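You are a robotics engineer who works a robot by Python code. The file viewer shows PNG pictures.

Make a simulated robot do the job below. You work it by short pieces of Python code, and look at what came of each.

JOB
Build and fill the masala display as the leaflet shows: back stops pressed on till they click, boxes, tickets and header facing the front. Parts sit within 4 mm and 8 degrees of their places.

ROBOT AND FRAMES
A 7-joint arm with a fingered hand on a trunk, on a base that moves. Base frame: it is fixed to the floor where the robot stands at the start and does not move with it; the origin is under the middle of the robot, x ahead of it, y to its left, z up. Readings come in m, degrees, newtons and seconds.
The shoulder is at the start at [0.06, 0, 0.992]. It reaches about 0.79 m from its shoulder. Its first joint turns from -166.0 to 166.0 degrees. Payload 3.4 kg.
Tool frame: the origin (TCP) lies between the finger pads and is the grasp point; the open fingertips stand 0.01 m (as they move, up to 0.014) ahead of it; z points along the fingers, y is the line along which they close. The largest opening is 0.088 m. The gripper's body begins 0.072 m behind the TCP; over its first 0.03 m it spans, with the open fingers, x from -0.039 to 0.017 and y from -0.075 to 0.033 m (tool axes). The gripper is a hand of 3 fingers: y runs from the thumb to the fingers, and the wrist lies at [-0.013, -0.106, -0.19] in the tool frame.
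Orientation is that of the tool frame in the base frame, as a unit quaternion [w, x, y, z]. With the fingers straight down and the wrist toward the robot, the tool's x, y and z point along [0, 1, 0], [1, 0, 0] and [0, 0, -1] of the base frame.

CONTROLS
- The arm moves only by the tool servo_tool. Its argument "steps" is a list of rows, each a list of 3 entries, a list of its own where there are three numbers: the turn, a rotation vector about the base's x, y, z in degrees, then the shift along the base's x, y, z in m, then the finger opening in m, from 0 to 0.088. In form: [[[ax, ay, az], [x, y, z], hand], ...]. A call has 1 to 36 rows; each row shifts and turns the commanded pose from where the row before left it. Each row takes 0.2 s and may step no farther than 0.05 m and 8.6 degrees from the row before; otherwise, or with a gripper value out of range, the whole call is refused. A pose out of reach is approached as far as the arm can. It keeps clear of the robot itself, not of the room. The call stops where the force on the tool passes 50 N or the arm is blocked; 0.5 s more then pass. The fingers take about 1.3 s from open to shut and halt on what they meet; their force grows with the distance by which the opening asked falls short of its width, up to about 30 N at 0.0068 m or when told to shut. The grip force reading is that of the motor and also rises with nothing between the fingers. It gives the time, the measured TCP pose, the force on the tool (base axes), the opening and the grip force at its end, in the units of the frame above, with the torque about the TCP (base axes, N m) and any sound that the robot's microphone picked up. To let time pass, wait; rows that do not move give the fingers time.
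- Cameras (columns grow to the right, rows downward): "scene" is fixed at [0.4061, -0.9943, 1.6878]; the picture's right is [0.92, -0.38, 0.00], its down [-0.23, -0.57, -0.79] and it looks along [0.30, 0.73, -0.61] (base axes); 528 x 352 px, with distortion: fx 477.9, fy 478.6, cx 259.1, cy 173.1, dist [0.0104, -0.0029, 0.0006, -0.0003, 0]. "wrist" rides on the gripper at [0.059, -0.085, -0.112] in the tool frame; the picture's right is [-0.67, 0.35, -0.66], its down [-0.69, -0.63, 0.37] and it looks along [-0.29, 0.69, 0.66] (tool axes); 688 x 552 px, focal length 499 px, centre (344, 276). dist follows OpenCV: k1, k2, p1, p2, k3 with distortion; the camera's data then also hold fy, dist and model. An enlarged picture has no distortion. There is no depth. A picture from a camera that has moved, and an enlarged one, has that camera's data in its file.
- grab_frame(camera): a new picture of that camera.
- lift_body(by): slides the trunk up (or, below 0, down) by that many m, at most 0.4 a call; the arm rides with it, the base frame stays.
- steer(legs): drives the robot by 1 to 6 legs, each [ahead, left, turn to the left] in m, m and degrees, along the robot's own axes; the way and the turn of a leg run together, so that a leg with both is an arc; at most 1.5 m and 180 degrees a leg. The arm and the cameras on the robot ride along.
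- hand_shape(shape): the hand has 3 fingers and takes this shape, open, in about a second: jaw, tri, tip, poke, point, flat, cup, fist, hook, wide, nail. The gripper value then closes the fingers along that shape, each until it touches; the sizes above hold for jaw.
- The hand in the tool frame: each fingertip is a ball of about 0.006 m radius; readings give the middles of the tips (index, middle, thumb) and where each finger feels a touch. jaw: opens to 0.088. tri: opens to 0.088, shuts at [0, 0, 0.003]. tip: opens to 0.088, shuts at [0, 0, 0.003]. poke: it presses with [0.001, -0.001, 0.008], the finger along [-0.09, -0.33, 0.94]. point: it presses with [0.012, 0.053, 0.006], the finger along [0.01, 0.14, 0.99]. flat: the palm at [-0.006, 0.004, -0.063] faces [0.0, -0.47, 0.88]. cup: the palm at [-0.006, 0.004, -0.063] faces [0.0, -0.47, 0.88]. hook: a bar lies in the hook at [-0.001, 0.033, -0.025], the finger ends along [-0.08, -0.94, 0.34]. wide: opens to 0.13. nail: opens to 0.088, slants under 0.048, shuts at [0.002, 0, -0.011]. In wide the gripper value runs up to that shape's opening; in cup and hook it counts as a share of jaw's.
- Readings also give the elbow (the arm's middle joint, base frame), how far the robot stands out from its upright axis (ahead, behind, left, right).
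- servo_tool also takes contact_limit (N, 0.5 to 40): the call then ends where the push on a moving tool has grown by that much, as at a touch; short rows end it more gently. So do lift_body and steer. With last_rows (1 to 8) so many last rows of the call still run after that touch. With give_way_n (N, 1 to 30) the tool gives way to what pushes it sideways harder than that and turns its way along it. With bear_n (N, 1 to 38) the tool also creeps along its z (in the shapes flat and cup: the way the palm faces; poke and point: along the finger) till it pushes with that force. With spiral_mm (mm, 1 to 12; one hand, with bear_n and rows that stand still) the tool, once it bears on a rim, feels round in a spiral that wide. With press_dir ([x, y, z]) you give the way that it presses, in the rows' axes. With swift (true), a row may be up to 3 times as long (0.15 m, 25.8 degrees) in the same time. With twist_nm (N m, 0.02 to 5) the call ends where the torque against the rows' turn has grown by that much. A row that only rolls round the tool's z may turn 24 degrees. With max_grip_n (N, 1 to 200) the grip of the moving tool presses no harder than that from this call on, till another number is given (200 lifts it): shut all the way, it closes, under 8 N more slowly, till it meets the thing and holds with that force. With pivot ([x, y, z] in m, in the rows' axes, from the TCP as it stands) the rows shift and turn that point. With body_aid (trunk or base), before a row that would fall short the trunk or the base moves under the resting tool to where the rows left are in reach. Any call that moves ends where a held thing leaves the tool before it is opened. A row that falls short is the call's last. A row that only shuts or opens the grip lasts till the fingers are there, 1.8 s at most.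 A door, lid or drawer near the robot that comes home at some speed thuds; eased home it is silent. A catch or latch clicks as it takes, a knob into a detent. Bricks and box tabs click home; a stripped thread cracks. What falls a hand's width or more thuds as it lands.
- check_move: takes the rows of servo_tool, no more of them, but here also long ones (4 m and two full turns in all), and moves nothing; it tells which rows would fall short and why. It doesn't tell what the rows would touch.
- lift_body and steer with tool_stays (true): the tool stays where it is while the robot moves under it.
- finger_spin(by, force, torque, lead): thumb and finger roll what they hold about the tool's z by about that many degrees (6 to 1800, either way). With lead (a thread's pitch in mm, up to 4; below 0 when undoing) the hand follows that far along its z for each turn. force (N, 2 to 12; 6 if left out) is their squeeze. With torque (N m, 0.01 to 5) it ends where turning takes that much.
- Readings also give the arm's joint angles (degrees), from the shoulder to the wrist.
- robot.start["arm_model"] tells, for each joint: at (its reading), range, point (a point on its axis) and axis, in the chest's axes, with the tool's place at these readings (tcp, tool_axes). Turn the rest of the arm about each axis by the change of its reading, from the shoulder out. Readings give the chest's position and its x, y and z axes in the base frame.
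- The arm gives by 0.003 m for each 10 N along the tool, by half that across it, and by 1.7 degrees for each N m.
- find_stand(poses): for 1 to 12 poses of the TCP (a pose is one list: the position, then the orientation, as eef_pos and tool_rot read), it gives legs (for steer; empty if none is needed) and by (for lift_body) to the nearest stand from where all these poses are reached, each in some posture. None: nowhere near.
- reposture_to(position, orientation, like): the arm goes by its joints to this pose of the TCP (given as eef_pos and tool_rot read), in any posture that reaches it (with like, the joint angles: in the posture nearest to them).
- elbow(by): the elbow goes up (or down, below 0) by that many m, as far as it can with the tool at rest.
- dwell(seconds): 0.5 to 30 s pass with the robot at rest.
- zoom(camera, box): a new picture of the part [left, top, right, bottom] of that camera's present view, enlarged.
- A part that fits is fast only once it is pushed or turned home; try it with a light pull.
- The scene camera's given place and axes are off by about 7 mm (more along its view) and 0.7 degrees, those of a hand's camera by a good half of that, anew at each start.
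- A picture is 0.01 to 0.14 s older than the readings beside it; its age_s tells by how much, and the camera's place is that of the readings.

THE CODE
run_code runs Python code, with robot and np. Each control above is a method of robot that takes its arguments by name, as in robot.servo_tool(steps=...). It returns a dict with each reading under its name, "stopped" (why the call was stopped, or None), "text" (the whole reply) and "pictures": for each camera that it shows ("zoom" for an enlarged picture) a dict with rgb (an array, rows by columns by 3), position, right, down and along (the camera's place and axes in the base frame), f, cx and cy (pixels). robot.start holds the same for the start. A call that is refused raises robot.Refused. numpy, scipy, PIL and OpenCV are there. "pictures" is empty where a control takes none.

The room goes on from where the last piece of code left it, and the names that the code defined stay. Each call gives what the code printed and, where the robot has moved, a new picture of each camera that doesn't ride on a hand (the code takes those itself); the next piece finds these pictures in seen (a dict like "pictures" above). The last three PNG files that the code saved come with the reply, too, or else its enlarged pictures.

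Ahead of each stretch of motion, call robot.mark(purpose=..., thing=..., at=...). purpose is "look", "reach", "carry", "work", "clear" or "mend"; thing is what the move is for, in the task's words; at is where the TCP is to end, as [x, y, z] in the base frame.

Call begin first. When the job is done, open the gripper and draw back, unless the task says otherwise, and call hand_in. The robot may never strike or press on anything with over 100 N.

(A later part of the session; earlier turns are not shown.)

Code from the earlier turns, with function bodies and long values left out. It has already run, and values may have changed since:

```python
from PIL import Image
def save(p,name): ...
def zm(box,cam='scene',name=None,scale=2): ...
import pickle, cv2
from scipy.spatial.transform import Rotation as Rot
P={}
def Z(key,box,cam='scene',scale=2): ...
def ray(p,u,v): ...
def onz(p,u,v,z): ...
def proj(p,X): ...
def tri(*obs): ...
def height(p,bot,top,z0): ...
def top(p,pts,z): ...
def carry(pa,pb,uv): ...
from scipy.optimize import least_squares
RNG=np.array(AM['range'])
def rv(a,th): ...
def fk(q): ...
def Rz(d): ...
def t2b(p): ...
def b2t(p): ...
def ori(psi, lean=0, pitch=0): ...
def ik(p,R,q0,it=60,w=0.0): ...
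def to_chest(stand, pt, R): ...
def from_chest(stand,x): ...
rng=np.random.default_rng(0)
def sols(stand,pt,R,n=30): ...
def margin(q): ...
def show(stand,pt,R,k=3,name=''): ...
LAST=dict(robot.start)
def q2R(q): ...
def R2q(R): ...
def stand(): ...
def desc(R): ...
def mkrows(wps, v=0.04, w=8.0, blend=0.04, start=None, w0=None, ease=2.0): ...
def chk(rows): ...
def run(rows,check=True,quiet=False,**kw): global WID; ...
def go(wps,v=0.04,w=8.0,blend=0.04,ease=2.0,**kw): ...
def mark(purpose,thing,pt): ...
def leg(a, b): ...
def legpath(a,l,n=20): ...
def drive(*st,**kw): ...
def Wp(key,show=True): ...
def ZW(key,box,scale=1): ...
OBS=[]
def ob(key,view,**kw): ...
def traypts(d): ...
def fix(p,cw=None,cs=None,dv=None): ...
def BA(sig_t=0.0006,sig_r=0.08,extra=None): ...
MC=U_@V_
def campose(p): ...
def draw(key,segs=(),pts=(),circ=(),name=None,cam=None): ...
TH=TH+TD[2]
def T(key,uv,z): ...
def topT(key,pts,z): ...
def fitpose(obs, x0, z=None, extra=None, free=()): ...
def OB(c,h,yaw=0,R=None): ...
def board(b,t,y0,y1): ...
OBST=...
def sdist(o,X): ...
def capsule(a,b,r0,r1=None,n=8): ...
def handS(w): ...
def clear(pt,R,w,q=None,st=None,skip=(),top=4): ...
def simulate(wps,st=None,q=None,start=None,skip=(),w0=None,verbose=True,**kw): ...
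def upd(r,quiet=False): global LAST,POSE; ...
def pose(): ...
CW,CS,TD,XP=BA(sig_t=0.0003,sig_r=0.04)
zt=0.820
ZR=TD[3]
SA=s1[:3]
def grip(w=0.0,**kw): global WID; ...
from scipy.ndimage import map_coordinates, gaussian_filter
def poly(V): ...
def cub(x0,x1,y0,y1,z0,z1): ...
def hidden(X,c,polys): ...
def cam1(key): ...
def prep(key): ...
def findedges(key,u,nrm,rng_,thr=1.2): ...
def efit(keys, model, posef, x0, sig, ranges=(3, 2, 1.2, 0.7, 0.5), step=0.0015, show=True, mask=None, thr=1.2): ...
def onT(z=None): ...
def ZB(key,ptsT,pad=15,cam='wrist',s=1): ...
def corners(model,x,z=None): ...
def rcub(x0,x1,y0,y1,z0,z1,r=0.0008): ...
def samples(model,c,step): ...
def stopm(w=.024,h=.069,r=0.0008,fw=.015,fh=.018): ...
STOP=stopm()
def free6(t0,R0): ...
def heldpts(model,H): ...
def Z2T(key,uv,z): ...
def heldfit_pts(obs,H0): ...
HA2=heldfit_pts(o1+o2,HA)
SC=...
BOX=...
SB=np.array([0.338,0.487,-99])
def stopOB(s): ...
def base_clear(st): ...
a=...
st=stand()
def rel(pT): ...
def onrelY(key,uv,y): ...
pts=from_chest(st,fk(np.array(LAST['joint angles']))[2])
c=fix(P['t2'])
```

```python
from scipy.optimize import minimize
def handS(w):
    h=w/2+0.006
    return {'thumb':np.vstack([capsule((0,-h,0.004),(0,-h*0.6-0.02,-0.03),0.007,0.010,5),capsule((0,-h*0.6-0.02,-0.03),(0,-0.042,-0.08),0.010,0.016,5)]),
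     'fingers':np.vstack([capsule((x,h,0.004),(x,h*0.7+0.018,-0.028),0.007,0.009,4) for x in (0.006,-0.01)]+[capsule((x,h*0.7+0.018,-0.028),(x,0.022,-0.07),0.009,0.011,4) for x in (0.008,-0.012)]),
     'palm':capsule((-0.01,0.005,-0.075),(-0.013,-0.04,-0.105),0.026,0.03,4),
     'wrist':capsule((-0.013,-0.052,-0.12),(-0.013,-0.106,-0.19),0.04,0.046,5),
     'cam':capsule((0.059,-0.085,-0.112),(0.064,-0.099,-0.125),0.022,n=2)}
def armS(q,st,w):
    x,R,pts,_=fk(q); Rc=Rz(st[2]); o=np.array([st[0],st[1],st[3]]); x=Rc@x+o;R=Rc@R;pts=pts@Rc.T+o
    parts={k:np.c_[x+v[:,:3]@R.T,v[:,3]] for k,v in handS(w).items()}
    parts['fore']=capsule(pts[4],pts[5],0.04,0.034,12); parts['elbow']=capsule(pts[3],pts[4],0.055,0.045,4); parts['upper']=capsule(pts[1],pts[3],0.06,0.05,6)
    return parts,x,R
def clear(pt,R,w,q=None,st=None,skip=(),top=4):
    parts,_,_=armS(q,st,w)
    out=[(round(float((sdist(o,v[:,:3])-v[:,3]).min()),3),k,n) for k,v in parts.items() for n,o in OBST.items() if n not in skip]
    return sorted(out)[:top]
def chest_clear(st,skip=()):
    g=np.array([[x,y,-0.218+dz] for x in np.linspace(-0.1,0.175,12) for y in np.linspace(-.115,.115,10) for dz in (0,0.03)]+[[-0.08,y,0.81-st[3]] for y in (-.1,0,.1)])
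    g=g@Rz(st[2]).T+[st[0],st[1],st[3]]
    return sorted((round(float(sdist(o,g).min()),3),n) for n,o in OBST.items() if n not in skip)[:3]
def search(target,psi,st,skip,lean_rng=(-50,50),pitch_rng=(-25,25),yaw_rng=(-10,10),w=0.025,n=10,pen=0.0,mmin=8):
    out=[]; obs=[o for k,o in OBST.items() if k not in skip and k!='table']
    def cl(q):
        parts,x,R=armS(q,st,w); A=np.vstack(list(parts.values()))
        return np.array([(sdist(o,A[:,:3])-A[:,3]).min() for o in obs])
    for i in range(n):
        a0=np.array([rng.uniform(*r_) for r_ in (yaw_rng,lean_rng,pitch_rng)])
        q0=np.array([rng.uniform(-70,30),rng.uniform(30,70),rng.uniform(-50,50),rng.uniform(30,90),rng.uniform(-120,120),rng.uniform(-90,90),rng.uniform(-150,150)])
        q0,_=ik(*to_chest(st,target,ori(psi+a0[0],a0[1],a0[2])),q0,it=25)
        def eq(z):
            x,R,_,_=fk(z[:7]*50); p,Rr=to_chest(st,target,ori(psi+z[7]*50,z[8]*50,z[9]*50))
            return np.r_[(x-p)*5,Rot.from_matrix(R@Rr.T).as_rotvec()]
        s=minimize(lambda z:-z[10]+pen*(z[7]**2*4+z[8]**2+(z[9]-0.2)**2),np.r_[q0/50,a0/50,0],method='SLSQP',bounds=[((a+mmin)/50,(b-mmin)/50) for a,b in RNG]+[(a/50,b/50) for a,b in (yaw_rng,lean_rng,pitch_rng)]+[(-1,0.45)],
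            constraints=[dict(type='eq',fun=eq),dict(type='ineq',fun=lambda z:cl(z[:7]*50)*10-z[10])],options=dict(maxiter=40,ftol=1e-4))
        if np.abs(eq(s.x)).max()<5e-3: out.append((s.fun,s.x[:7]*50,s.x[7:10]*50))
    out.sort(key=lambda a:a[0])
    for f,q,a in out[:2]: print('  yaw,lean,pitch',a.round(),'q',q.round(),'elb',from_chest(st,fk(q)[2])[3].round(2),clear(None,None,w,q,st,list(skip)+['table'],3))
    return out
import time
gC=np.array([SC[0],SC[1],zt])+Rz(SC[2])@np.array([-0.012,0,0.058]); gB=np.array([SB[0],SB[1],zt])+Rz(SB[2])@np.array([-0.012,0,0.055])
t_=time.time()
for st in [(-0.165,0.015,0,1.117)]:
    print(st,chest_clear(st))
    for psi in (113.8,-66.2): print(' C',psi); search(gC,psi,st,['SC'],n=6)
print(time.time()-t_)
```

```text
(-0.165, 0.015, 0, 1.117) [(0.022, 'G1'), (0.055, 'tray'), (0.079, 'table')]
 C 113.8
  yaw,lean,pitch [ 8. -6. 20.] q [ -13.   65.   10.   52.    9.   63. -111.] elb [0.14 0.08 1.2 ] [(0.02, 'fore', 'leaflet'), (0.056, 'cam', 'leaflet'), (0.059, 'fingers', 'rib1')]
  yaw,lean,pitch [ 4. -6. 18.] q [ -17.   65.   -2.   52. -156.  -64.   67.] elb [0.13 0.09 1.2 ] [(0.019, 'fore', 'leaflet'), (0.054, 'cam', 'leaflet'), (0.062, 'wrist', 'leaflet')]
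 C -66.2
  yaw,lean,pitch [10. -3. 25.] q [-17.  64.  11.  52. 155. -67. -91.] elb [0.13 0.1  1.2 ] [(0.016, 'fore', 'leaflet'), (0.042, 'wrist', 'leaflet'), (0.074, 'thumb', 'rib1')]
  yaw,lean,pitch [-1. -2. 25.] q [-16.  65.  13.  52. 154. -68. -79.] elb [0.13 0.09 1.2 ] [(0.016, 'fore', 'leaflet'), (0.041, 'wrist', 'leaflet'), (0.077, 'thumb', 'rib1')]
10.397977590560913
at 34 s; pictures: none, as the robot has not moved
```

```python
for st in [(-0.20,0.015,0,1.117),(-0.305,0.20,0,1.117),(-0.17,0.19,0,1.117)]:
    print(st,chest_clear(st),round(base_clear(st),3))
    for psi in (113.8,-66.2): print(' C',psi); search(gC,psi,st,['SC'],n=4,pitch_rng=(-30,30))
for st in [(-0.305,0.19,0,1.117),(-0.165,0.015,0,1.117)]:
    print(st)
    for psi in (81,-99): print(' B',psi); search(gB,psi,st,['SB'],n=5,lean_rng=(-60,60),pitch_rng=(-25,25),pen=0.1)
```

```text
(-0.2, 0.015, 0, 1.117) [(0.021, 'G1'), (0.055, 'tray'), (0.079, 'table')] 0.2
 C 113.8
  yaw,lean,pitch [  6. -11.  23.] q [ -14.   69.    8.   43.   10.   61. -109.] elb [0.11 0.08 1.18] [(0.005, 'fore', 'leaflet'), (0.038, 'wrist', 'leaflet'), (0.044, 'cam', 'leaflet')]
  yaw,lean,pitch [ -2. -10.  22.] q [ -14.   69.    7.   43.   11.   60. -102.] elb [0.11 0.08 1.18] [(0.005, 'fore', 'leaflet'), (0.037, 'cam', 'leaflet'), (0.039, 'wrist', 'leaflet')]
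 C -66.2
  yaw,lean,pitch [ -3.  37. -30.] q [-63.  99. -69.  44.   3.  69. 145.] elb [0.   0.23 1.07] [(0.005, 'fore', 'leaflet'), (0.005, 'wrist', 'R3'), (0.007, 'wrist', 'leaflet')]
  yaw,lean,pitch [ -7.  42. -27.] q [-63.  98. -67.  44.   3.  69. 151.] elb [0.   0.23 1.07] [(0.005, 'fore', 'leaflet'), (0.005, 'wrist', 'R3'), (0.007, 'wrist', 'leaflet')]
(-0.305, 0.2, 0, 1.117) [(0.02, 'G1'), (0.071, 'tray'), (0.079, 'table')] 0.015
 C 113.8
  yaw,lean,pitch [ -8. -33.  14.] q [   9.   89.   13.   12.   25.   63. -132.] elb [0.01 0.17 1.09] [(-0.03, 'fore', 'leaflet'), (-0.023, 'wrist', 'leaflet'), (0.025, 'cam', 'leaflet')]
  yaw,lean,pitch [-10. -31.  15.] q [  0.  91. -56.  13. -87. -67.  48.] elb [0.02 0.17 1.09] [(-0.03, 'fore', 'leaflet'), (-0.024, 'wrist', 'leaflet'), (0.021, 'cam', 'leaflet')]
 C -66.2
  yaw,lean,pitch [ -1.  20. -30.] q [-26.  96. -45.  21. 153. -63. -55.] elb [-0.    0.29  1.07] [(0.016, 'fore', 'leaflet'), (0.016, 'wrist', 'R3'), (0.016, 'wrist', 'leaflet')]
  yaw,lean,pitch [ -1.  21. -30.] q [-25.  96. -44.  22. 151. -63. -55.] elb [-0.    0.29  1.07] [(0.016, 'fore', 'leaflet'), (0.016, 'wrist', 'R3'), (0.016, 'wrist', 'leaflet')]
(-0.17, 0.19, 0, 1.117) [(-0.005, 'G1'), (0.027, 'Y1'), (0.054, 'Y2')] 0.025
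 C 113.8
  yaw,lean,pitch [-1. -0. 24.] q [  -7.   62.  -12.   57. -156.  -68.   58.] elb [0.13 0.21 1.21] [(0.028, 'fore', 'leaflet'), (0.048, 'cam', 'leaflet'), (0.066, 'fingers', 'rib1')]
  yaw,lean,pitch [10.  1. 30.] q [ 12.  64.  31.  59. 156. -68.  71.] elb [0.14 0.16 1.2 ] [(0.024, 'fore', 'leaflet'), (0.052, 'cam', 'leaflet'), (0.058, 'fingers', 'rib1')]
 C -66.2
  yaw,lean,pitch [  4. -21. -23.] q [-45.  75. -41.  66. 156. -62. -89.] elb [0.09 0.36 1.16] [(0.039, 'cam', 'R3'), (0.039, 'fore', 'leaflet'), (0.039, 'wrist', 'R3')]
  yaw,lean,pitch [  3. -20. -23.] q [-45.  75. -41.  66. 156. -62. -87.] elb [0.09 0.36 1.16] [(0.039, 'fore', 'leaflet'), (0.039, 'wrist', 'R3'), (0.041, 'cam', 'R3')]
(-0.305, 0.19, 0, 1.117)
 B 81
  yaw,lean,pitch [ -4. -16.   6.] q [-20.  89.  33.  13. -16.  50. -62.] elb [-0.01  0.3   1.1 ] [(0.026, 'fingers', 'shelf'), (0.026, 'thumb', 'G3'), (0.03, 'palm', 'shelf')]
  yaw,lean,pitch [ -4. -16.   6.] q [-18.  92.  65.  12. -50.  52. -59.] elb [-0.01  0.3   1.09] [(0.026, 'fingers', 'shelf'), (0.026, 'thumb', 'G3'), (0.03, 'palm', 'shelf')]
 B -99
  yaw,lean,pitch [ 8. 29. 25.] q [-42.  93. -67.  14.  41.  65. 131.] elb [-0.03  0.34  1.09] [(0.007, 'fingers', 'G3'), (0.007, 'wrist', 'shelf'), (0.012, 'cam', 'shelf')]
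  yaw,lean,pitch [ 8. 29. 25.] q [-31.  88.  25.  15. -56.  66. 142.] elb [-0.03  0.34  1.09] [(0.007, 'fingers', 'G3'), (0.007, 'wrist', 'shelf'), (0.012, 'cam', 'shelf')]
(-0.165, 0.015, 0, 1.117)
 B 81
  yaw,lean,pitch [ -3. -12.   7.] q [ -50.   88.  -36.   14. -132.  -51.  137.] elb [0.08 0.2  1.1 ] [(0.025, 'fingers', 'shelf'), (0.025, 'thumb', 'G3'), (0.03, 'palm', 'shelf')]
  yaw,lean,pitch [ -4. -12.   7.] q [-52.  85. -37.  20.  49.  49. -46.] elb [0.07 0.21 1.11] [(0.025, 'fingers', 'shelf'), (0.025, 'thumb', 'G3'), (0.03, 'palm', 'shelf')]
 B -99
  yaw,lean,pitch [10. 54. 25.] q [-60.  95.  15.  14. 106. -70.   0.] elb [0.02 0.24 1.06] [(0.005, 'fingers', 'G3'), (0.013, 'wrist', 'shelf'), (0.014, 'cam', 'shelf')]
  yaw,lean,pitch [10. 54. 25.] q [-59.  96.  25.  14.  96. -71.   0.] elb [0.01 0.24 1.06] [(0.005, 'fingers', 'G3'), (0.013, 'wrist', 'shelf'), (0.014, 'cam', 'shelf')]
at 34 s; pictures: none, as the robot has not moved
```

```python
def prep(key,chan=None):
    p=P[key]; nm='G'+str(chan)
    if nm not in p:
        im=p['rgb'].astype(float)
        if chan is None: ch=np.sqrt(im/255)*255
        else:
            g=np.stack([gaussian_filter(im[...,i],0.7) for i in range(3)],-1); s=g.sum(-1)+40; r_,g_,b_=g[...,0],g[...,1],g[...,2]
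            f={'blue':(b_-np.maximum(r_,g_)),'red':r_-np.maximum(g_,b_),'green':g_-np.maximum(r_,b_),'yellow':np.minimum(r_,g_)-b_,'orange':r_-b_}[chan]
            ch=np.concatenate([np.sqrt(im/255)*255*0.5,(f/s*300)[...,None]],-1)
        p[nm]=[(gaussian_filter(ch[...,i],1.0,order=(0,1)),gaussian_filter(ch[...,i],1.0,order=(1,0))) for i in range(ch.shape[-1])]
    return p[nm]
CHAN=None
def findedges(key,u,nrm,rng_,thr=1.2):
    G=prep(key,CHAN); H_,W_=G[0][0].shape; ts=np.arange(-rng_-1,rng_+1.01,0.5)
    pts=u[:,None,:]+ts[None,:,None]*nrm[:,None,:]; gn=0;gt=0
    for gx,gy in G:
        ax=0;ay=0
        for o in (-2,0,2):
            co=[pts[...,1]+o*nrm[:,None,0],pts[...,0]-o*nrm[:,None,1]]
            ax=ax+map_coordinates(gx,co,order=1)/3; ay=ay+map_coordinates(gy,co,order=1)/3
        gn=gn+(ax*nrm[:,None,0]+ay*nrm[:,None,1])**2; gt=gt+(-ax*nrm[:,None,1]+ay*nrm[:,None,0])**2
    gn=np.sqrt(gn);gt=np.sqrt(gt)
    pk=np.zeros_like(gn,bool); pk[:,1:-1]=(gn[:,1:-1]>=gn[:,:-2])&(gn[:,1:-1]>=gn[:,2:])
    sc=np.where(pk&(gn>thr)&(gt<0.2*gn),gn*np.exp(-0.5*(ts/(0.9*rng_))**2),0); i=sc.argmax(1); r=np.arange(len(u)); ok=sc[r,i]>0
    i=np.clip(i,1,len(ts)-2); a,b,c=gn[r,i-1],gn[r,i],gn[r,i+1]; off=0.5*(a-c)/np.minimum(a-2*b+c,-1e-9)*0.5
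    ok&=(u[:,0]>4)&(u[:,0]<W_-4)&(u[:,1]>4)&(u[:,1]<H_-4)
    return ts[i]+off,ok,b
_efit=efit
def efit(*a,chan=None,**k):
    global CHAN
    CHAN=chan
    try: return _efit(*a,**k)
    finally: CHAN=None
HR=0.0244
def traym(L=.0847,Wd=.1147,rw=.0244,nx=.0692,nw=.0025,tx=-.0761,tw=.0023,tl=.0275,hx=.076,hl=.0903,pit=.066):
    E=[]
    def loop(p,close=True):
        p=[(a,b,HR) for a,b in p]
        for i in range(len(p) if close else len(p)-1): E.append((p[i],p[(i+1)%len(p)]))
    for s in (-1,1):
        p=[(s*L,-Wd),(s*(L-rw),-Wd)]
        for y in (-1.5*pit,-.5*pit,.5*pit,1.5*pit): p+=[(s*(L-rw),y-nw),(s*nx,y-nw),(s*nx,y+nw),(s*(L-rw),y+nw)]
        loop(p+[(s*(L-rw),Wd),(s*L,Wd)])
    for y in (-pit,0,pit): loop([(tx-tw,y-tl),(tx+tw,y-tl),(tx+tw,y+tl),(tx-tw,y+tl)])
    loop([(hx-tw,-hl),(hx+tw,-hl),(hx+tw,hl),(hx-tw,hl)])
    return dict(edges=E)
TRAY=traym()
base_d=dict(L=.0847,Wd=.1147,rw=.0244,nx=.0692,nw=.0025,tx=-.0761,tw=.0023,tl=.0275,hx=.076,hl=.0903,pit=.066)
ZW('w9a',[0,110,215,390],2);ZW('w9b',[0,385,200,545],2)
for k in ['sa','wa','w1b','w2a','w3a','w9a','w9b']:
    efit([k],TRAY,onT(),[0,0,0],[.002,.002,1],ranges=(2,1,.6),show=False)
```

```text
sa: n=992 miss=232 med=0.328mm
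  fit [ 0.0013 -0.0011  0.0472] +- [0.     0.0002 0.0357]
  wa: n=473 miss=751 med=0.197mm
  fit [ 0.0032 -0.0004  0.1638] +- [0.0001 0.0001 0.0659]
  w1b: n=999 miss=225 med=0.204mm
  fit [0.0015 0.0014 0.0436] +- [0.     0.0001 0.0388]
  w2a: n=1142 miss=82 med=0.305mm
  fit [ 0.0019  0.0032 -0.    ] +- [0.0001 0.0002 0.0438]
  w3a: n=1169 miss=55 med=0.288mm
  fit [-0.0023  0.0016 -0.0495] +- [0.     0.0001 0.0327]
  w9a: n=516 miss=708 med=0.181mm
  fit [0.0009 0.002  0.0982] +- [0.     0.0002 0.0358]
  w9b: n=207 miss=1017 med=0.325mm
  fit [-0.0001 -0.0011 -0.4508] +- [0.0001 0.0002 0.0855]
at 34 s; pictures: w9a.png, w9b.png
```

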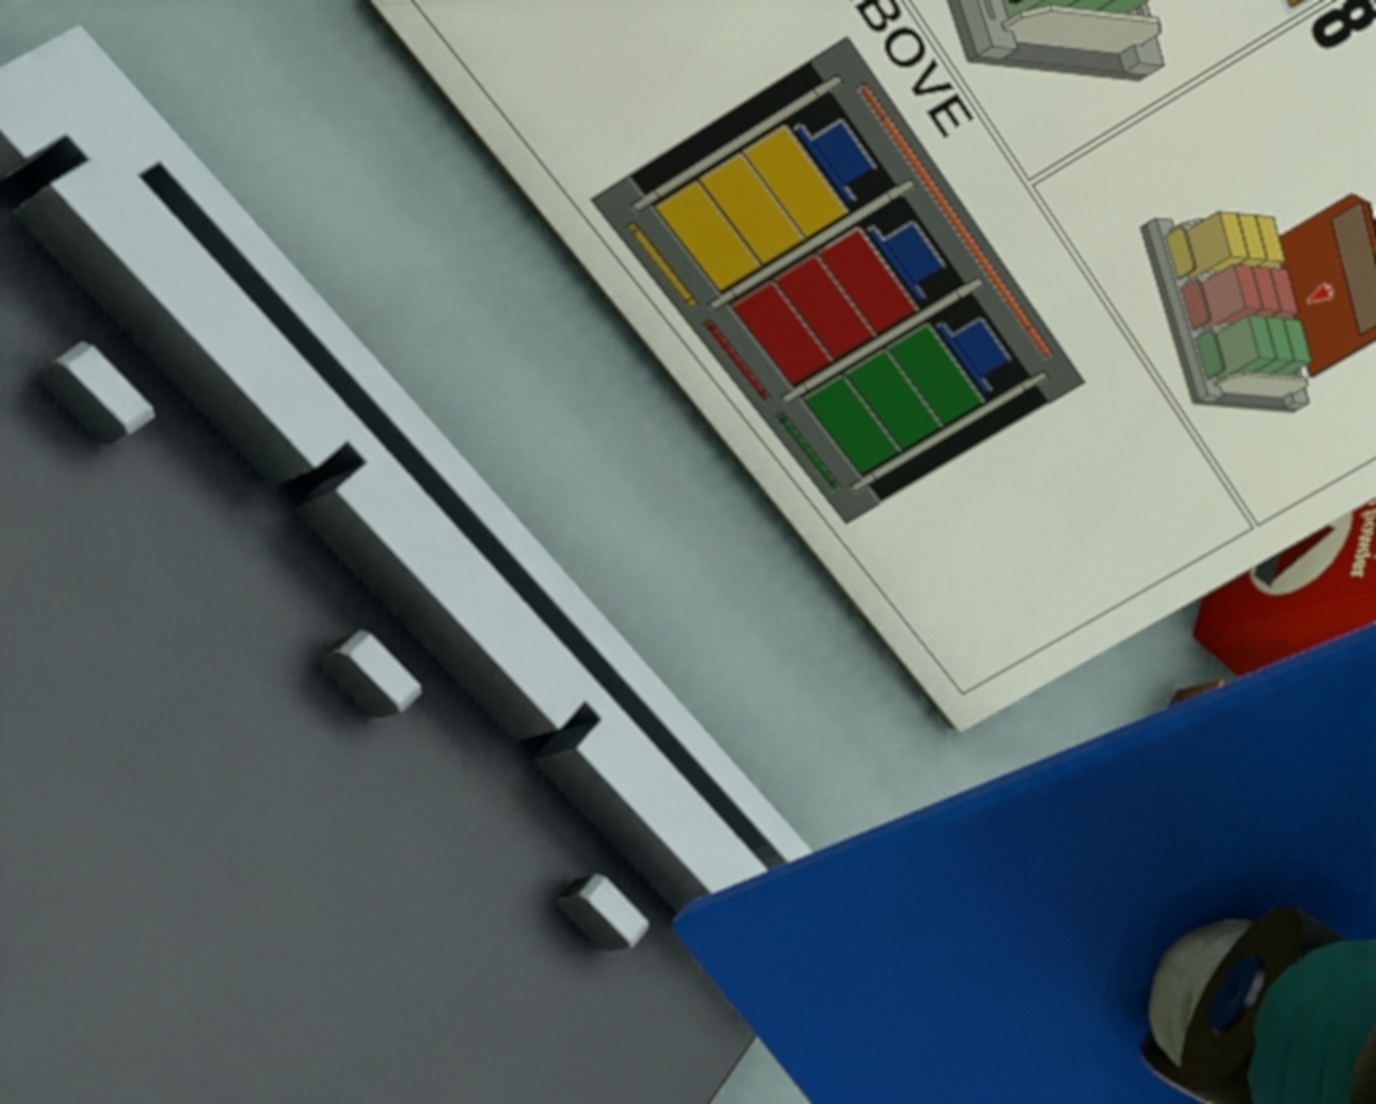

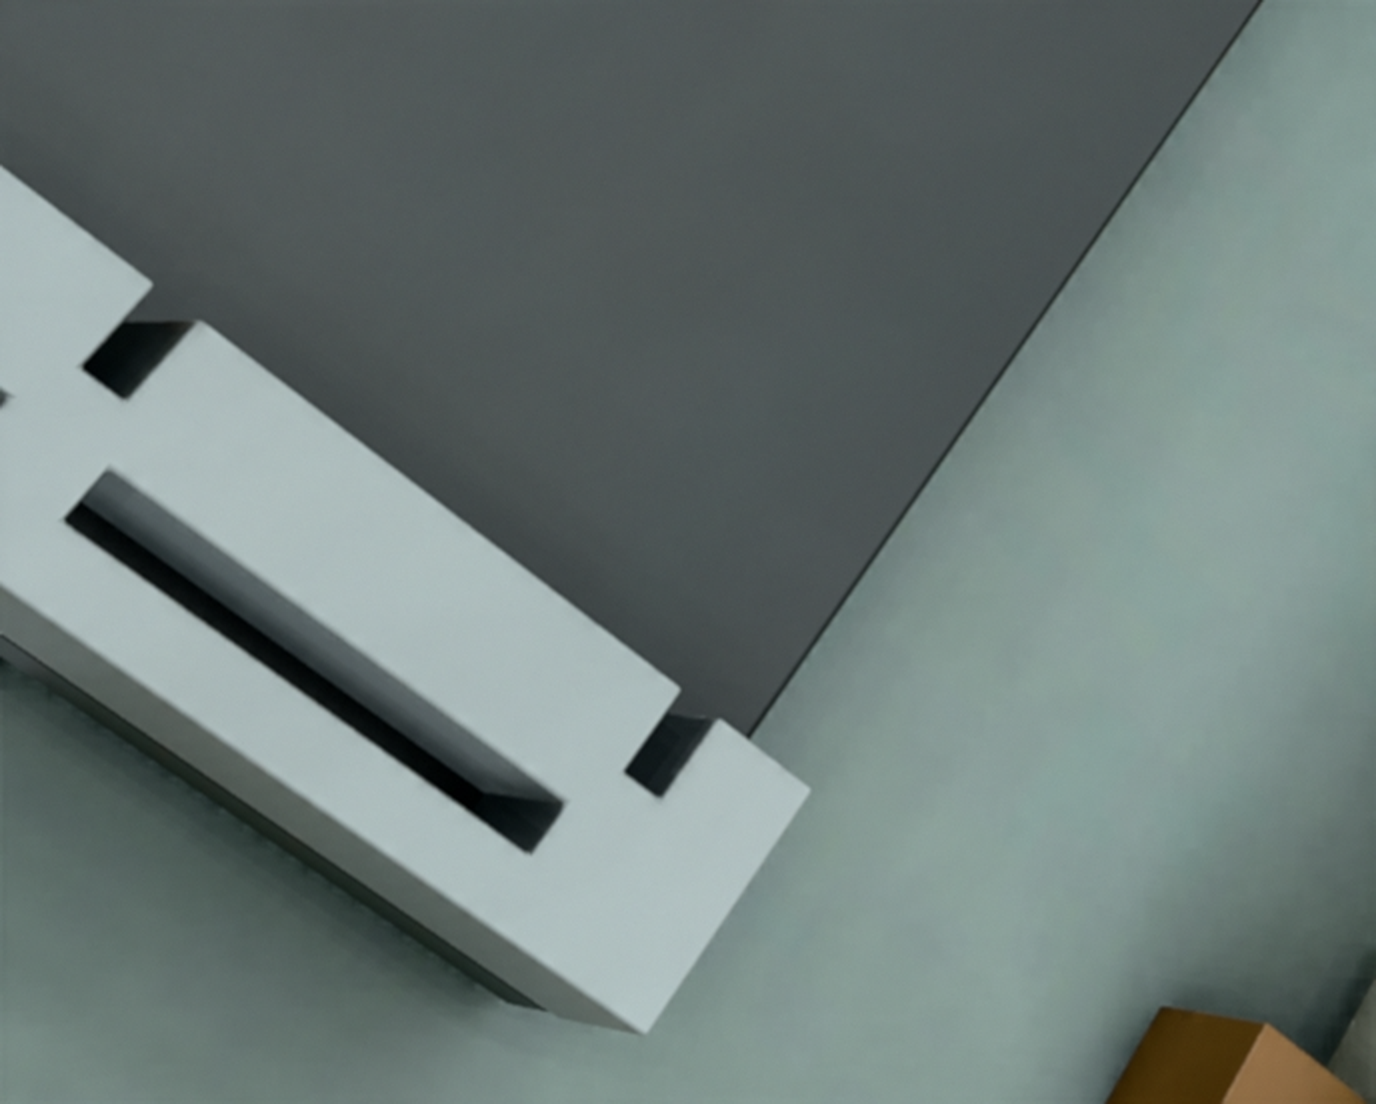

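```python
TRAYV={'sa':'S','wa':'v0','w1b':'v1','w2a':'v2','w3a':'v3','w9a':'v9','w9b':'v9'}
ZT0=ZR-HR; dims=dict(base_d); TP=np.zeros(3)
def edgeBA(ranges=(1.5,0.8,0.6),sig_t=0.0003,sig_r=0.04,cwp=None):
    global CW,CS,ZT0,dims,TP,TRAY,XP
    views=sorted(({o[1] for o in OBS}|set(TRAYV.values()))-{'S'}); nv=len(views); dk=list(dims)
    obs=[o for o in OBS if o[2] in XP]; names=sorted({o[2] for o in obs}); keys={}
    for o in obs: keys.setdefault((o[0],o[1]),[]).append(o)
    x=np.r_[CW,CS,TP,ZT0,[dims[k] for k in dk],np.zeros(6*nv),np.ravel([XP[n] for n in names])]; nd=len(dk)
    def un(x): return x[:6],x[6:12],x[12:16],dict(zip(dk,x[16:16+nd])),x[16+nd:16+nd+6*nv].reshape(-1,6),x[16+nd+6*nv:].reshape(-1,3)
    E=np.array(traym(**dims)['edges']); idx=[];tt=[]
    for i,(a,b) in enumerate(E):
        L=np.linalg.norm(b-a); n=max(2,int(L/0.003)); m=min(0.35,0.0015/L); idx+=[i]*n; tt+=list(np.linspace(m,1-m,n))
    idx=np.array(idx);tt=np.array(tt)[:,None]
    def world(tp,dm,dt=0):
        E=np.array(traym(**dm)['edges']); X=E[idx,0]*(1-tt-dt)+E[idx,1]*(tt+dt); return X@Rz(TH+tp[2]).T+t2b([tp[0],tp[1],tp[3]])
    def camf(k,v,cw,cs,dv): return fix(P[k],cw,cs,None if v=='S' else dv[views.index(v)])
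    for rg in ranges:
        cw,cs,tp,dm,dv,X=un(x); data=[]
        for k,v in TRAYV.items():
            c=camf(k,v,cw,cs,dv);c['s']=1; Xw=world(tp,dm); u=proj(c,Xw); d=proj(c,world(tp,dm,1e-3))-u; d/=np.linalg.norm(d,axis=1)[:,None]; n=np.c_[-d[:,1],d[:,0]]
            ppm=c['f']/np.mean((Xw-c['position'])@c['along'])*1e-3
            o,ok,g=findedges(k,u,n,max(rg*ppm,1.5),2.0); data.append((k,v,ok,(u+o[:,None]*n)[ok],n[ok]))
        def res(x,dbg=False):
            cw,cs,tp,dm,dv,X=un(x); Xw=world(tp,dm); r=[]; pts=dict(zip(names,X))
            for k,v,ok,m,n in data:
                c=camf(k,v,cw,cs,dv);c['s']=1; e=((proj(c,Xw[ok])-m)*n).sum(1); r.append(e/1.0)
                if dbg: print(k,len(e),np.median(np.abs(e)).round(2),end='; ')
            for (k,v),os_ in keys.items():
                r.append(((proj(camf(k,v,cw,cs,dv),[pts[o[2]] for o in os_])-np.array([o[3:] for o in os_]))/1.5).ravel())
            r+=[cw[:3]/0.004,cw[3:]/0.4,cs[:3]/0.007,cs[3:]/0.7,(dv[:,:3]/sig_t).ravel(),(dv[:,3:]/sig_r).ravel(),[((MC@cw[:3])[2]+0.007)/0.002]]
            return np.concatenate(r)
        s=least_squares(res,x,loss='soft_l1',f_scale=1.0,x_scale='jac',max_nfev=8); x=s.x
    res(x,True); sd_=np.sqrt(np.diag(np.linalg.inv(s.jac.T@s.jac)))
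    CW,CS,tp,dims,dv,X=un(x); TP=tp[:3];ZT0=tp[3];TRAY=traym(**dims);XP=dict(zip(names,X))
    print('\ncw',CW,'tool',MC@CW[:3],'+-',sd_[:6],'\ntray',tp,sd_[12:16],{k:round(v*1000,2) for k,v in dims.items()}); print(dict(zip(views,dv.round(4).tolist())))
    print('table z',[XP[k][2].round(4) for k in ['r2d','r2e','r1d','g1e','y2e','sFR0','sa3']],'box top',[XP[k][2].round(4) for k in ['g1a','y2a','r2b','r1b']])
edgeBA()
```

```text
sa 546 0.12; wa 242 0.28; w1b 481 0.25; w2a 553 0.2; w3a 587 0.22; w9a 246 0.33; w9b 115 0.53; 
cw [ 0.0036  0.0004 -0.0062 -0.2828 -0.1667  0.2297] tool [-0.001  -0.0033 -0.0063] +- [0.0014 0.0006 0.0012 0.0538 0.0418 0.0546] 
tray [-0.0001  0.0005  0.0219  0.8227] [0.0003 0.0004 0.0726 0.0016] {'L': np.float64(84.88), 'Wd': np.float64(115.06), 'rw': np.float64(24.91), 'nx': np.float64(68.52), 'nw': np.float64(2.37), 'tx': np.float64(-75.93), 'tw': np.float64(2.35), 'tl': np.float64(27.53), 'hx': np.float64(76.04), 'hl': np.float64(90.28), 'pit': np.float64(66.04)}
{'v0': [-0.0001, -0.0001, -0.0006, 0.0129, -0.0188, 0.0053], 'v1': [0.0003, 0.0001, 0.0002, -0.0106, 0.0283, -0.0177], 'v2': [-0.0001, -0.0002, -0.0003, 0.0146, -0.0074, -0.0207], 'v3': [0.0007, 0.0002, 0.0002, -0.0121, 0.0546, -0.0027], 'v4': [-0.0002, -0.0, -0.0001, 0.0029, -0.1011, 0.007], 'v9': [0.0003, -0.0, 0.0011, 0.0081, 0.039, -0.0422]}
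table z [np.float64(0.8202), np.float64(0.8203), np.float64(0.8214), np.float64(0.8198), np.float64(0.8195), np.float64(0.8214), np.float64(0.8204)] box top [np.float64(0.9025), np.float64(0.9031), np.float64(0.9043), np.float64(0.9045)]
at 34 s; pictures: none, as the robot has not moved
```

```python
ZR=ZT0+HR; ZF=ZR-0.016
def peg(x,y,hx,hy,h,ch): return poly([(x+a*hx,y+b*hy,z) for a in (-1,1) for b in (-1,1) for z in (0,h-ch)]+[(x+a*(hx-ch),y+b*(hy-ch),h) for a in (-1,1) for b in (-1,1)])
for y in (0.066,):
    o=[('w9a',(87,343)),('sa',(536,167)),('w3a',(1099,657)),('w2a',(880,444))]
    print(b2t(tri(*[(fix(P[k]),*uv) for k,uv in o])[0]))
ZW('pg',[5,180,55,235],1); Z('pg2',[222,158,250,190],scale=1)
PEG=dict(polys=[peg(0.0457,y,0.004,0.008,0.010,0.001) for y in (-.066,0,.066)])
for k in ['sa','w9a','w3a','w2a','w1b']:
    efit([k],PEG,onT(ZF),[0,0.0005,0],[.002,.002,.01],ranges=(1.5,1,.6),show=False,step=0.0008,thr=0.8)
draw('pg',segs=[(t2b(a+[0,0.0005,ZF]),t2b(b+[0,0.0005,ZF])) for pl in PEG['polys'] for a,b,f in pl['E']])
def heldpose(H): 
    def f(x,k):
        t,R=P[k]['tcp'] if 'tcp' in P[k] else P[k].get('at',pose())
        return t+R@(H[0]+x[:3]),R@Rot.from_rotvec(np.radians(x[3:6])).as_matrix()@H[1]
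    return f
def heldfit(keys,model,H,chan,ranges=(3,2,1,.6,.4),sig=(.002,3),**k):
    x=efit(keys,model,heldpose(H),np.zeros(6),[sig[0]]*3+[sig[1]]*3,ranges=ranges,chan=chan,**k)
    return H[0]+x[:3],Rot.from_rotvec(np.radians(x[3:6])).as_matrix()@H[1]
ZB('h1',heldpts(STOP,HA2)); ZB('h2',heldpts(STOP,HA2),pad=6,cam='scene')
HA3=heldfit(['h1','h2'],STOP,HA2,'blue'); print(HA3)
def toolfor(H,pt,yaw=0,Rx=None):
    Ro=Rz(TH+yaw) if Rx is None else Rx; R=Ro@H[1].T
    return b2t(t2b(pt)-R@H[0]),R
pt,R=toolfor(HA3,(0.0457,0.0665,ZF)); print(pt,desc(R))
simulate([(pt+[0,0,0.05],R,0),(pt,R,0)],skip=['tray','table']);
```

```text
[0.0471 0.074  0.8419]
  sa: n=285 miss=216 med=0.266mm
  fit [-0.0001  0.0014  0.0023] +- [0.0001 0.0002 0.0212]
  w9a: n=297 miss=231 med=0.297mm
  fit [-0.0011  0.0016  0.1129] +- [0.0001 0.0001 0.0529]
  w3a: n=250 miss=260 med=0.254mm
  fit [-0.0018  0.     -0.0006] +- [0.0001 0.0001 0.0194]
  w2a: n=291 miss=210 med=0.270mm
  fit [0.0008 0.0014 0.0005] +- [0.0001 0.0003 0.0196]
  w1b: n=341 miss=187 med=0.273mm
  fit [0.0002 0.0013 0.0076] +- [0.0001 0.0002 0.0398]
  h1: n=109 miss=43 med=0.075mm
  h2: n=143 miss=51 med=0.151mm
  fit [-0.0014  0.0019  0.0025 -0.8159 -0.6464 -0.1755] +- [0.0001 0.0001 0.0001 0.11   0.1268 0.1598]
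(array([0.0098, 0.0029, 0.0481]), array([[-0.0466,  0.9717, -0.2314],
       [ 0.9593,  0.1081,  0.2608],
       [ 0.2784, -0.2098, -0.9373]]))
[0.03   0.0668 0.8776] [  6.43 -14.34 -14.66]
9 rows; q [   4.   32.   19.  124. -144.   36.  135.] margin 18 elb [-0.27  0.01  1.29] [(0.024, 'cam', 'G1'), (0.068, 'thumb', 'G1'), (0.068, 'wrist', 'G1'), (0.074, 'palm', 'G1'), (0.095, 'fingers', 'Y2'), (0.102, 'fingers', 'G1')]
at 34 s; pictures: pg.png, h1.png, h2.png
```

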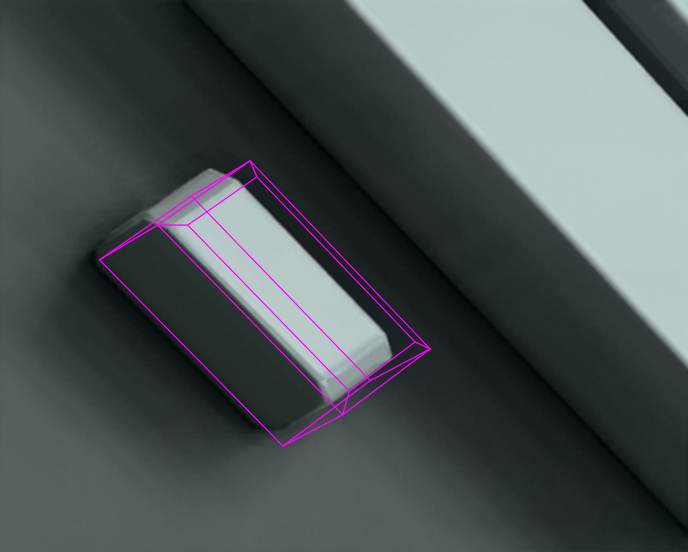

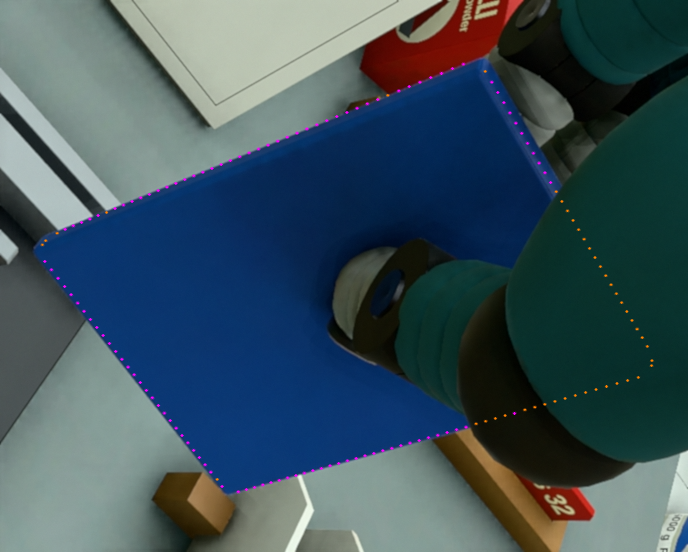

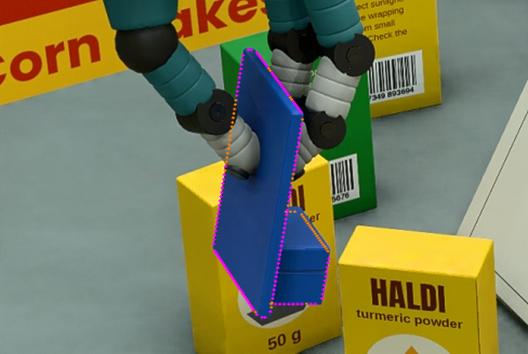

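```python
PEG=dict(polys=[peg(0.0455,y,0.003,0.008,0.010,0.0008) for y in (-.066,0,.066)])
for k in ['sa','w9a','w3a','w2a','w1b']:
    efit([k],PEG,onT(ZF),[0,0.0005,0],[.002,.002,.01],ranges=(1.5,1,.6),show=False,step=0.0008,thr=0.8)
HA=HA3
pt,R=toolfor(HA,(0.0455,0.0665,ZF+0.020))
mark('carry','back stop',pt-[0,0,0.02])
go([(pt+[-0.015,0,0.07],R,0),(pt,R,0)],v=0.03,w=5)
Wp('w10')
def objpose(H):
    t,R=pose(); Ro=Rz(-TH)@R@H[1]; return b2t(t+R@H[0]),Rot.from_matrix(Ro).as_euler('ZYX',degrees=True)
ZB('h1',heldpts(STOP,HA)); ZB('h2',heldpts(STOP,HA)+[(0.06,0.03,ZF),(0.03,0.1,ZF)],pad=6,cam='scene')
HA=heldfit(['h1','h2'],STOP,HA,'blue'); print(objpose(HA))
```

```text
sa: n=298 miss=181 med=0.367mm
  fit [0.0004 0.0013 0.0019] +- [0.0001 0.0002 0.0206]
  w9a: n=307 miss=193 med=0.343mm
  fit [-0.0004  0.0011 -0.0028] +- [0.0001 0.0001 0.0217]
  w3a: n=284 miss=202 med=0.298mm
  fit [-0.0019 -0.0002 -0.001 ] +- [0.0001 0.0001 0.0195]
  w2a: n=303 miss=176 med=0.634mm
  fit [0.0008 0.0013 0.0008] +- [0.0001 0.0002 0.0197]
  w1b: n=296 miss=204 med=0.555mm
  fit [ 0.0003  0.0011 -0.0002] +- [0.0001 0.0001 0.0198]
t=36.4 stop=None T=[0.0297 0.0653 0.8984] (read [0.0297 0.0637 0.8992]) plp=[  6.59 -14.3  -14.52] F=[0.0, -0.5, -0.2] M=[0.03, -0.03, 0.0] w=0.006 g=29.6
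   q [6.6, 28.3, 19.9, 124.8, -141.5, 32.1, 132.2] elb [-0.287  0.009  1.307] stand [-0.502  0.013 -1.01   1.092]
    {'touch': [[0.0047, 0.0035, 0.001], [-0.0095, 0.0044, 0.0015], [0.0002, -0.0007, 0.0011]]}
  h1: n=122 miss=41 med=0.081mm
  h2: n=140 miss=51 med=0.151mm
  fit [ 0.0002  0.0013  0.0005 -2.9871  0.6218 -1.2868] +- [0.0001 0.0001 0.0001 0.0971 0.1086 0.1301]
(array([0.0467, 0.0653, 0.8516]), array([ 2.2189, -2.4182,  0.3519]))
at 36 s; pictures: scene, w10.png, h1.png, h2.png
```

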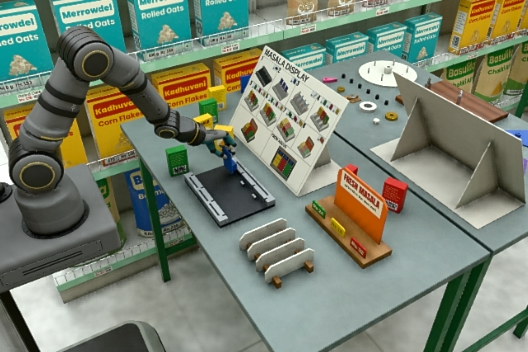

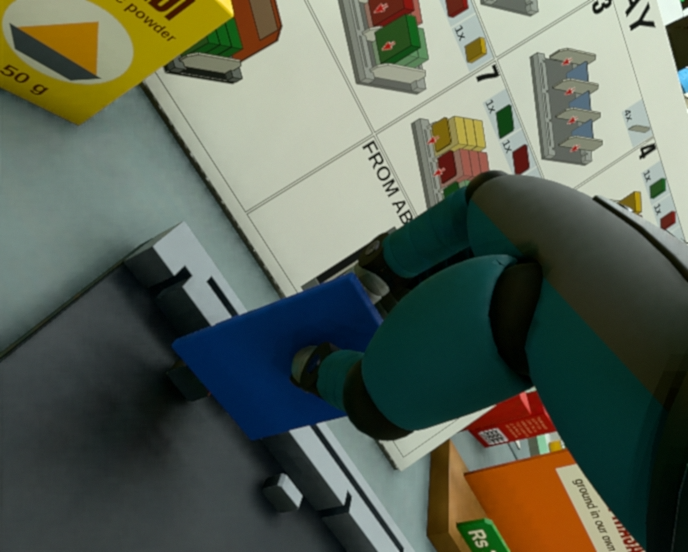

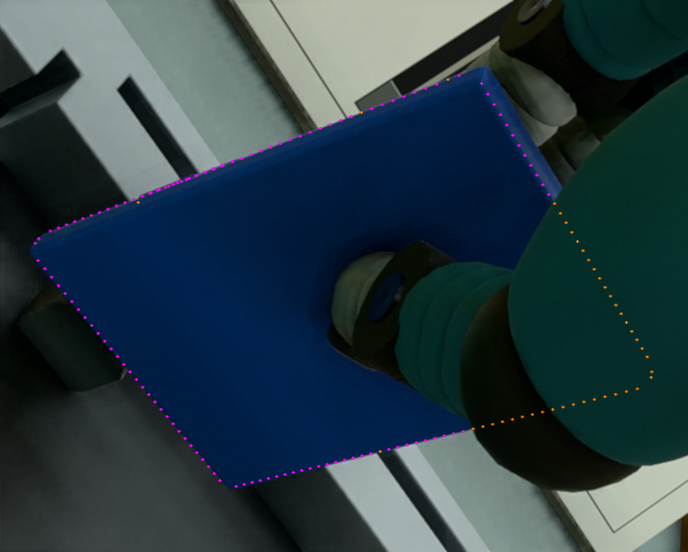

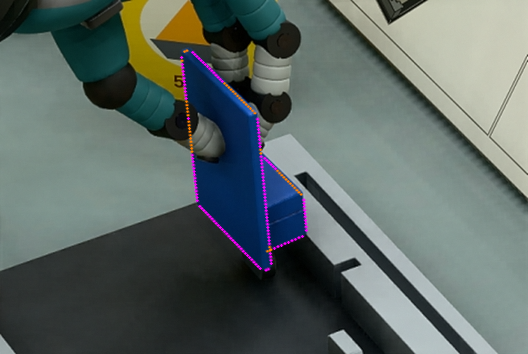

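```python
def stopm(w=.024,h=.069,r=0.0008,fw=.015,fh=.018,th=.004,fx=.010): return dict(polys=[rcub(-.010-th,-.010,-w,w,0,h,r),rcub(-.0116,fx,-fw,fw,0,fh,r)],crease=False)
def modelfit(items,mk,d0,dsig,ranges=(1.2,.8,.5,.4),chan=None,step=0.0012,show=()):
    # items: list of (keys, posef, x0, sig); shared sizes d
    global CHAN
    CHAN=chan; sizes=[len(i[2]) for i in items]; x0=np.r_[np.concatenate([i[2] for i in items]),d0]; sig=np.r_[np.concatenate([i[3] for i in items]),dsig]; x=x0.copy(); off=np.r_[0,np.cumsum(sizes)]
    for rg in ranges:
        data=[]; d=x[off[-1]:].copy()
        for j,(keys,pf,_,_) in enumerate(items):
            for k in keys:
                c=cam1(k);t,R=pf(x[off[j]:off[j+1]],k); cl=R.T@(c['position']-t); m0=mk(*d); X,D=samples(m0,cl,step)
                dX=[]
                for i in range(len(d)):
                    dd=d.copy();dd[i]+=2e-5; X2,D2=samples(mk(*dd),cl,step)
                    nn=np.argmin(np.linalg.norm(X[:,None]-X2[None],axis=2)+1e-3*(1-np.abs(D@D2.T)),axis=1); g=(X2[nn]-X); g-=D*(g*D).sum(1)[:,None]; g/=2e-5; g[np.linalg.norm(g,axis=1)>3]=0; dX.append(g)
                Xw=X@R.T+t; u=proj(c,Xw); dd=proj(c,Xw+1e-4*D@R.T)-u; dd/=np.linalg.norm(dd,axis=1)[:,None]; n=np.c_[-dd[:,1],dd[:,0]]
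                ppm=c['f']/np.mean((Xw-c['position'])@c['along'])*1e-3; o,ok,g=findedges(k,u,n,max(rg*ppm,1.5),2.0)
                data.append((j,k,c,X[ok],np.array(dX)[:,ok],(u+o[:,None]*n)[ok],n[ok],ppm))
        def res(x):
            r=[]
            for j,k,c,X,dX,m,n,ppm in data:
                t,R=items[j][1](x[off[j]:off[j+1]],k); Xm=X+np.tensordot(x[off[-1]:]-d,dX,1); r.append(((proj(c,Xm@R.T+t)-m)*n).sum(1)/max(0.25*rg*ppm,0.5))
            return np.r_[np.concatenate(r),(x-x0)/sig]
        s=least_squares(res,x,x_scale=sig,loss='cauchy'); x=s.x
    CHAN=None; print('sizes',(x[off[-1]:]*1000).round(2)); return [x[off[j]:off[j+1]] for j in range(len(items))],x[off[-1]:]
P['h2']['at']=pose(); P['s7']['at']=P['w7a']['tcp']
s6=[.002]*3+[3]*3
its=[(['w4a'],onT(),SA,[.002,.002,2]),(['w5a'],onT(),SA,[.002,.002,2]),(['sh'],onT(),SA,[.002,.002,2]),(['w7b'],onT(),SC,[.002,.002,2]),(['s7'],heldpose(HA2),np.zeros(6),s6),(['h2'],heldpose(HA),np.zeros(6),s6)]
xs,d=modelfit(its,stopm,[.024,.0695,.0008,.015,.018,.004,.010],[.001,.001,.0003,.001,.001,.0003,.001],chan='blue')
print(xs)
STOP=stopm(*d)
HA=heldfit(['h1','h2'],STOP,HA,'blue',ranges=(1.5,1,.6,.4)); print(objpose(HA))
ZW('h3',[100,200,330,385],1)
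def keepf(X): return np.ones(len(X),bool)
efit(['h3'],TRAY,onT(ZT0),TP,[.002,.002,.2],ranges=(2,1,.6))
efit(['h2'],TRAY,onT(ZT0),TP,[.002,.002,.2],ranges=(2,1,.6),show=False);
```

```text
sizes [23.9  69.94  1.14 15.04 19.99  4.08  9.91]
[array([  0.3984,  -0.1959, 122.1861]), array([  0.398 ,  -0.1966, 122.1079]), array([  0.3983,  -0.1965, 122.3169]), array([  0.401 ,   0.2215, 113.7502]), array([-0.001 ,  0.0009,  0.002 ,  0.4084, -0.2741,  0.3888]), array([-0.0015, -0.0005, -0.0009,  0.3115, -0.6062, -0.361 ])]
  h1: n=121 miss=46 med=0.113mm
  h2: n=166 miss=27 med=0.108mm
  fit [-0.0003 -0.0002 -0.0001  0.2853 -0.4238 -0.1462] +- [0.0001 0.0001 0.0001 0.0934 0.1527 0.1457]
(array([0.0465, 0.065 , 0.8517]), array([ 2.1987, -2.1399, -0.0995]))
  h3: n=168 miss=1062 med=0.072mm
  fit [-0.0003  0.0015  0.4145] +- [0.0003 0.0003 0.2113]
  h2: n=333 miss=897 med=0.074mm
  fit [-0.0002  0.0003  0.0312] +- [0.     0.0002 0.0489]
at 36 s; pictures: h1.png, h2.png, h3.png
```

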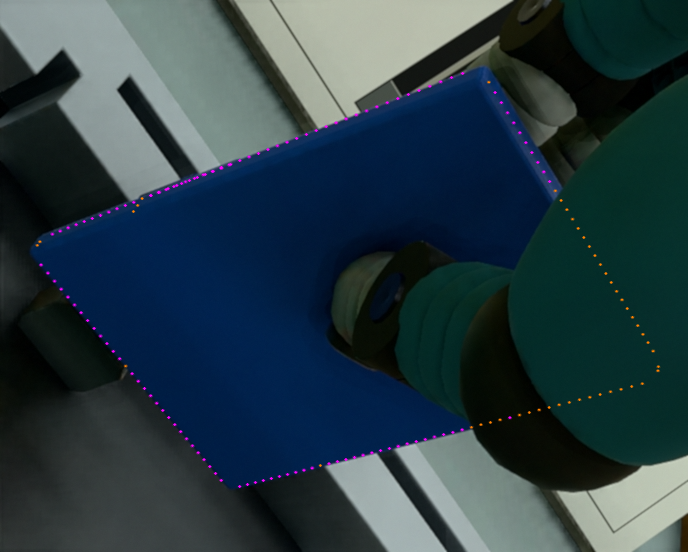

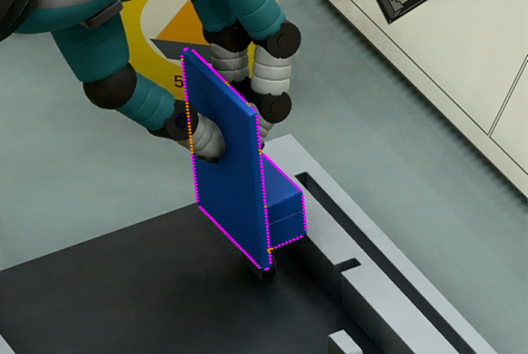

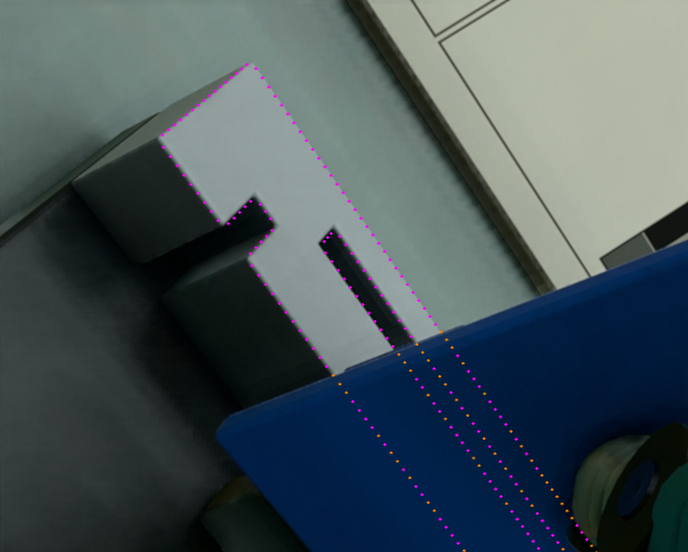

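```python
STOP=stopm(.024,.070,.001,.015,.020,.004,.010)
_fix=fix
def fix(p,cw=None,cs=None,dv=None):
    if dv is None: dv=p.get('dv')
    return _fix(p,cw,cs,dv)
def placed(model,t,R):
    out=[]
    for pl in model['polys']:
        r=pl.get('r',0); q=poly(pl['V']@R.T+t); q['eq']=q['eq'].copy(); q['eq'][:,3]-=r+0.0015; out.append(q)
    return out
FIXED=[]  # (model,t,R) of parts already in the tray
def register(keys,extra=(),ranges=(2.5,1.5,.8,.5),thr=4,show=True,sig=(.0008,.12),also=()):
    tt,Rt=onT(ZT0)(TP,0); occ=[]
    for m,t,R in list(FIXED)+list(extra): occ+=placed(m,Rt.T@(t-tt),Rt.T@R)
    model=dict(TRAY,occ=occ); dv=np.zeros(6); sg=np.array([sig[0]]*3+[sig[1]]*3)
    for rg in ranges:
        data=[]
        for k in keys:
            c=fix(P[k],dv=dv);c['s']=1; X,D=samples(model,Rt.T@(c['position']-tt),0.0012); Xw=X@Rt.T+tt
            u=proj(c,Xw); H_,W_=P[k]['rgb'].shape[:2]; v=(u[:,0]>0)&(u[:,0]<W_)&(u[:,1]>0)&(u[:,1]<H_)&((Xw-c['position'])@c['along']>0.02)
            if v.sum()<3: continue
            Xw,D,u=Xw[v],D[v],u[v]; d=proj(c,Xw+1e-4*D@Rt.T)-u; d/=np.linalg.norm(d,axis=1)[:,None]; n=np.c_[-d[:,1],d[:,0]]
            ppm=c['f']/np.mean((Xw-c['position'])@c['along'])*1e-3; o,ok,g=findedges(k,u,n,max(rg*ppm,1.5),thr)
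            data.append((k,Xw[ok],(u+o[:,None]*n)[ok],n[ok],ppm))
        def res(x):
            r=[]
            for k,X,m,n,ppm in data:
                c=fix(P[k],dv=x);c['s']=1; r.append(((proj(c,X)-m)*n).sum(1)/max(0.4*rg*ppm,0.5))
            return np.r_[np.concatenate(r),x/sg]
        dv=least_squares(res,dv,x_scale=sg,loss='cauchy').x
    for k in list(keys)+list(also): P[k]['dv']=dv
    for k,X,m,n,ppm in data:
        c=cam1(k);u=proj(c,X); print(f'  reg {k}: n={len(X)} med={np.median(np.abs(((u-m)*n).sum(1)))/ppm:.3f}mm',end='')
        if show:
            im=P[k]['rgb'].copy()
            for a in u: cv2.circle(im,(int(a[0]*16),int(a[1]*16)),14,(255,0,255),-1,cv2.LINE_AA,4)
            Image.fromarray(im).save(k+'.png')
    print(' dv',dv[:3]*1000,dv[3:]); return dv
def heldworld(H):
    t,R=pose(); return t+R@H[0],R@H[1]
def worldfit(keys,model,tR,chan,ranges=(2,1,.6,.4),sig=(.002,3),**k):
    f=free6(*tR); x=efit(keys,model,f,np.zeros(6),[sig[0]]*3+[sig[1]]*3,ranges=ranges,chan=chan,**k); t,R=f(x,0)
    print('  at',b2t(t),'yaw,pitch,roll',Rot.from_matrix(Rz(-TH)@R).as_euler('ZYX',degrees=True).round(2)); return t,R
def toH(tR):
    t,R=pose(); return R.T@(tR[0]-t),R.T@tR[1]
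ZW('h4',[90,200,440,552],1)
register(['h3','h4'],extra=[(STOP,*heldworld(HA))],also=['h1'])
tR=worldfit(['h1','h2'],STOP,heldworld(HA),'blue'); HA=toH(tR)
worldfit(['h1'],STOP,tR,'blue',show=False,sig=(.001,1));worldfit(['h2'],STOP,tR,'blue',show=False,sig=(.001,1));
```

```text
reg h3: n=123 med=0.031mm  reg h4: n=430 med=0.039mm dv [2.0066 0.6774 1.7291] [-0.031  -0.329  -0.0249]
  h1: n=116 miss=51 med=0.102mm
  h2: n=167 miss=27 med=0.111mm
  fit [-0.0002 -0.0006  0.0008  0.551  -0.1572  0.1527] +- [0.0001 0.0001 0.0001 0.0987 0.091  0.1325]
  at [0.0462 0.0644 0.8526] yaw,pitch,roll [ 2.33 -2.4   0.41]
  h1: n=122 miss=45 med=0.060mm
  fit [-0.0004  0.0003  0.0006 -0.0191  0.7976  1.0301] +- [0.0003 0.0002 0.0003 0.1325 0.2425 0.2046]
  at [0.0458 0.0648 0.8532] yaw,pitch,roll [ 3.36 -1.62  0.55]
  h2: n=168 miss=26 med=0.118mm
  fit [ 0.0001  0.0001 -0.0006 -0.8665  0.1732 -0.0878] +- [0.0005 0.0016 0.0012 0.3898 0.1112 0.1763]
  at [0.0463 0.0646 0.852 ] yaw,pitch,roll [ 2.28 -2.06 -0.41]
at 36 s; pictures: h4.png, h1.png, h2.png
```

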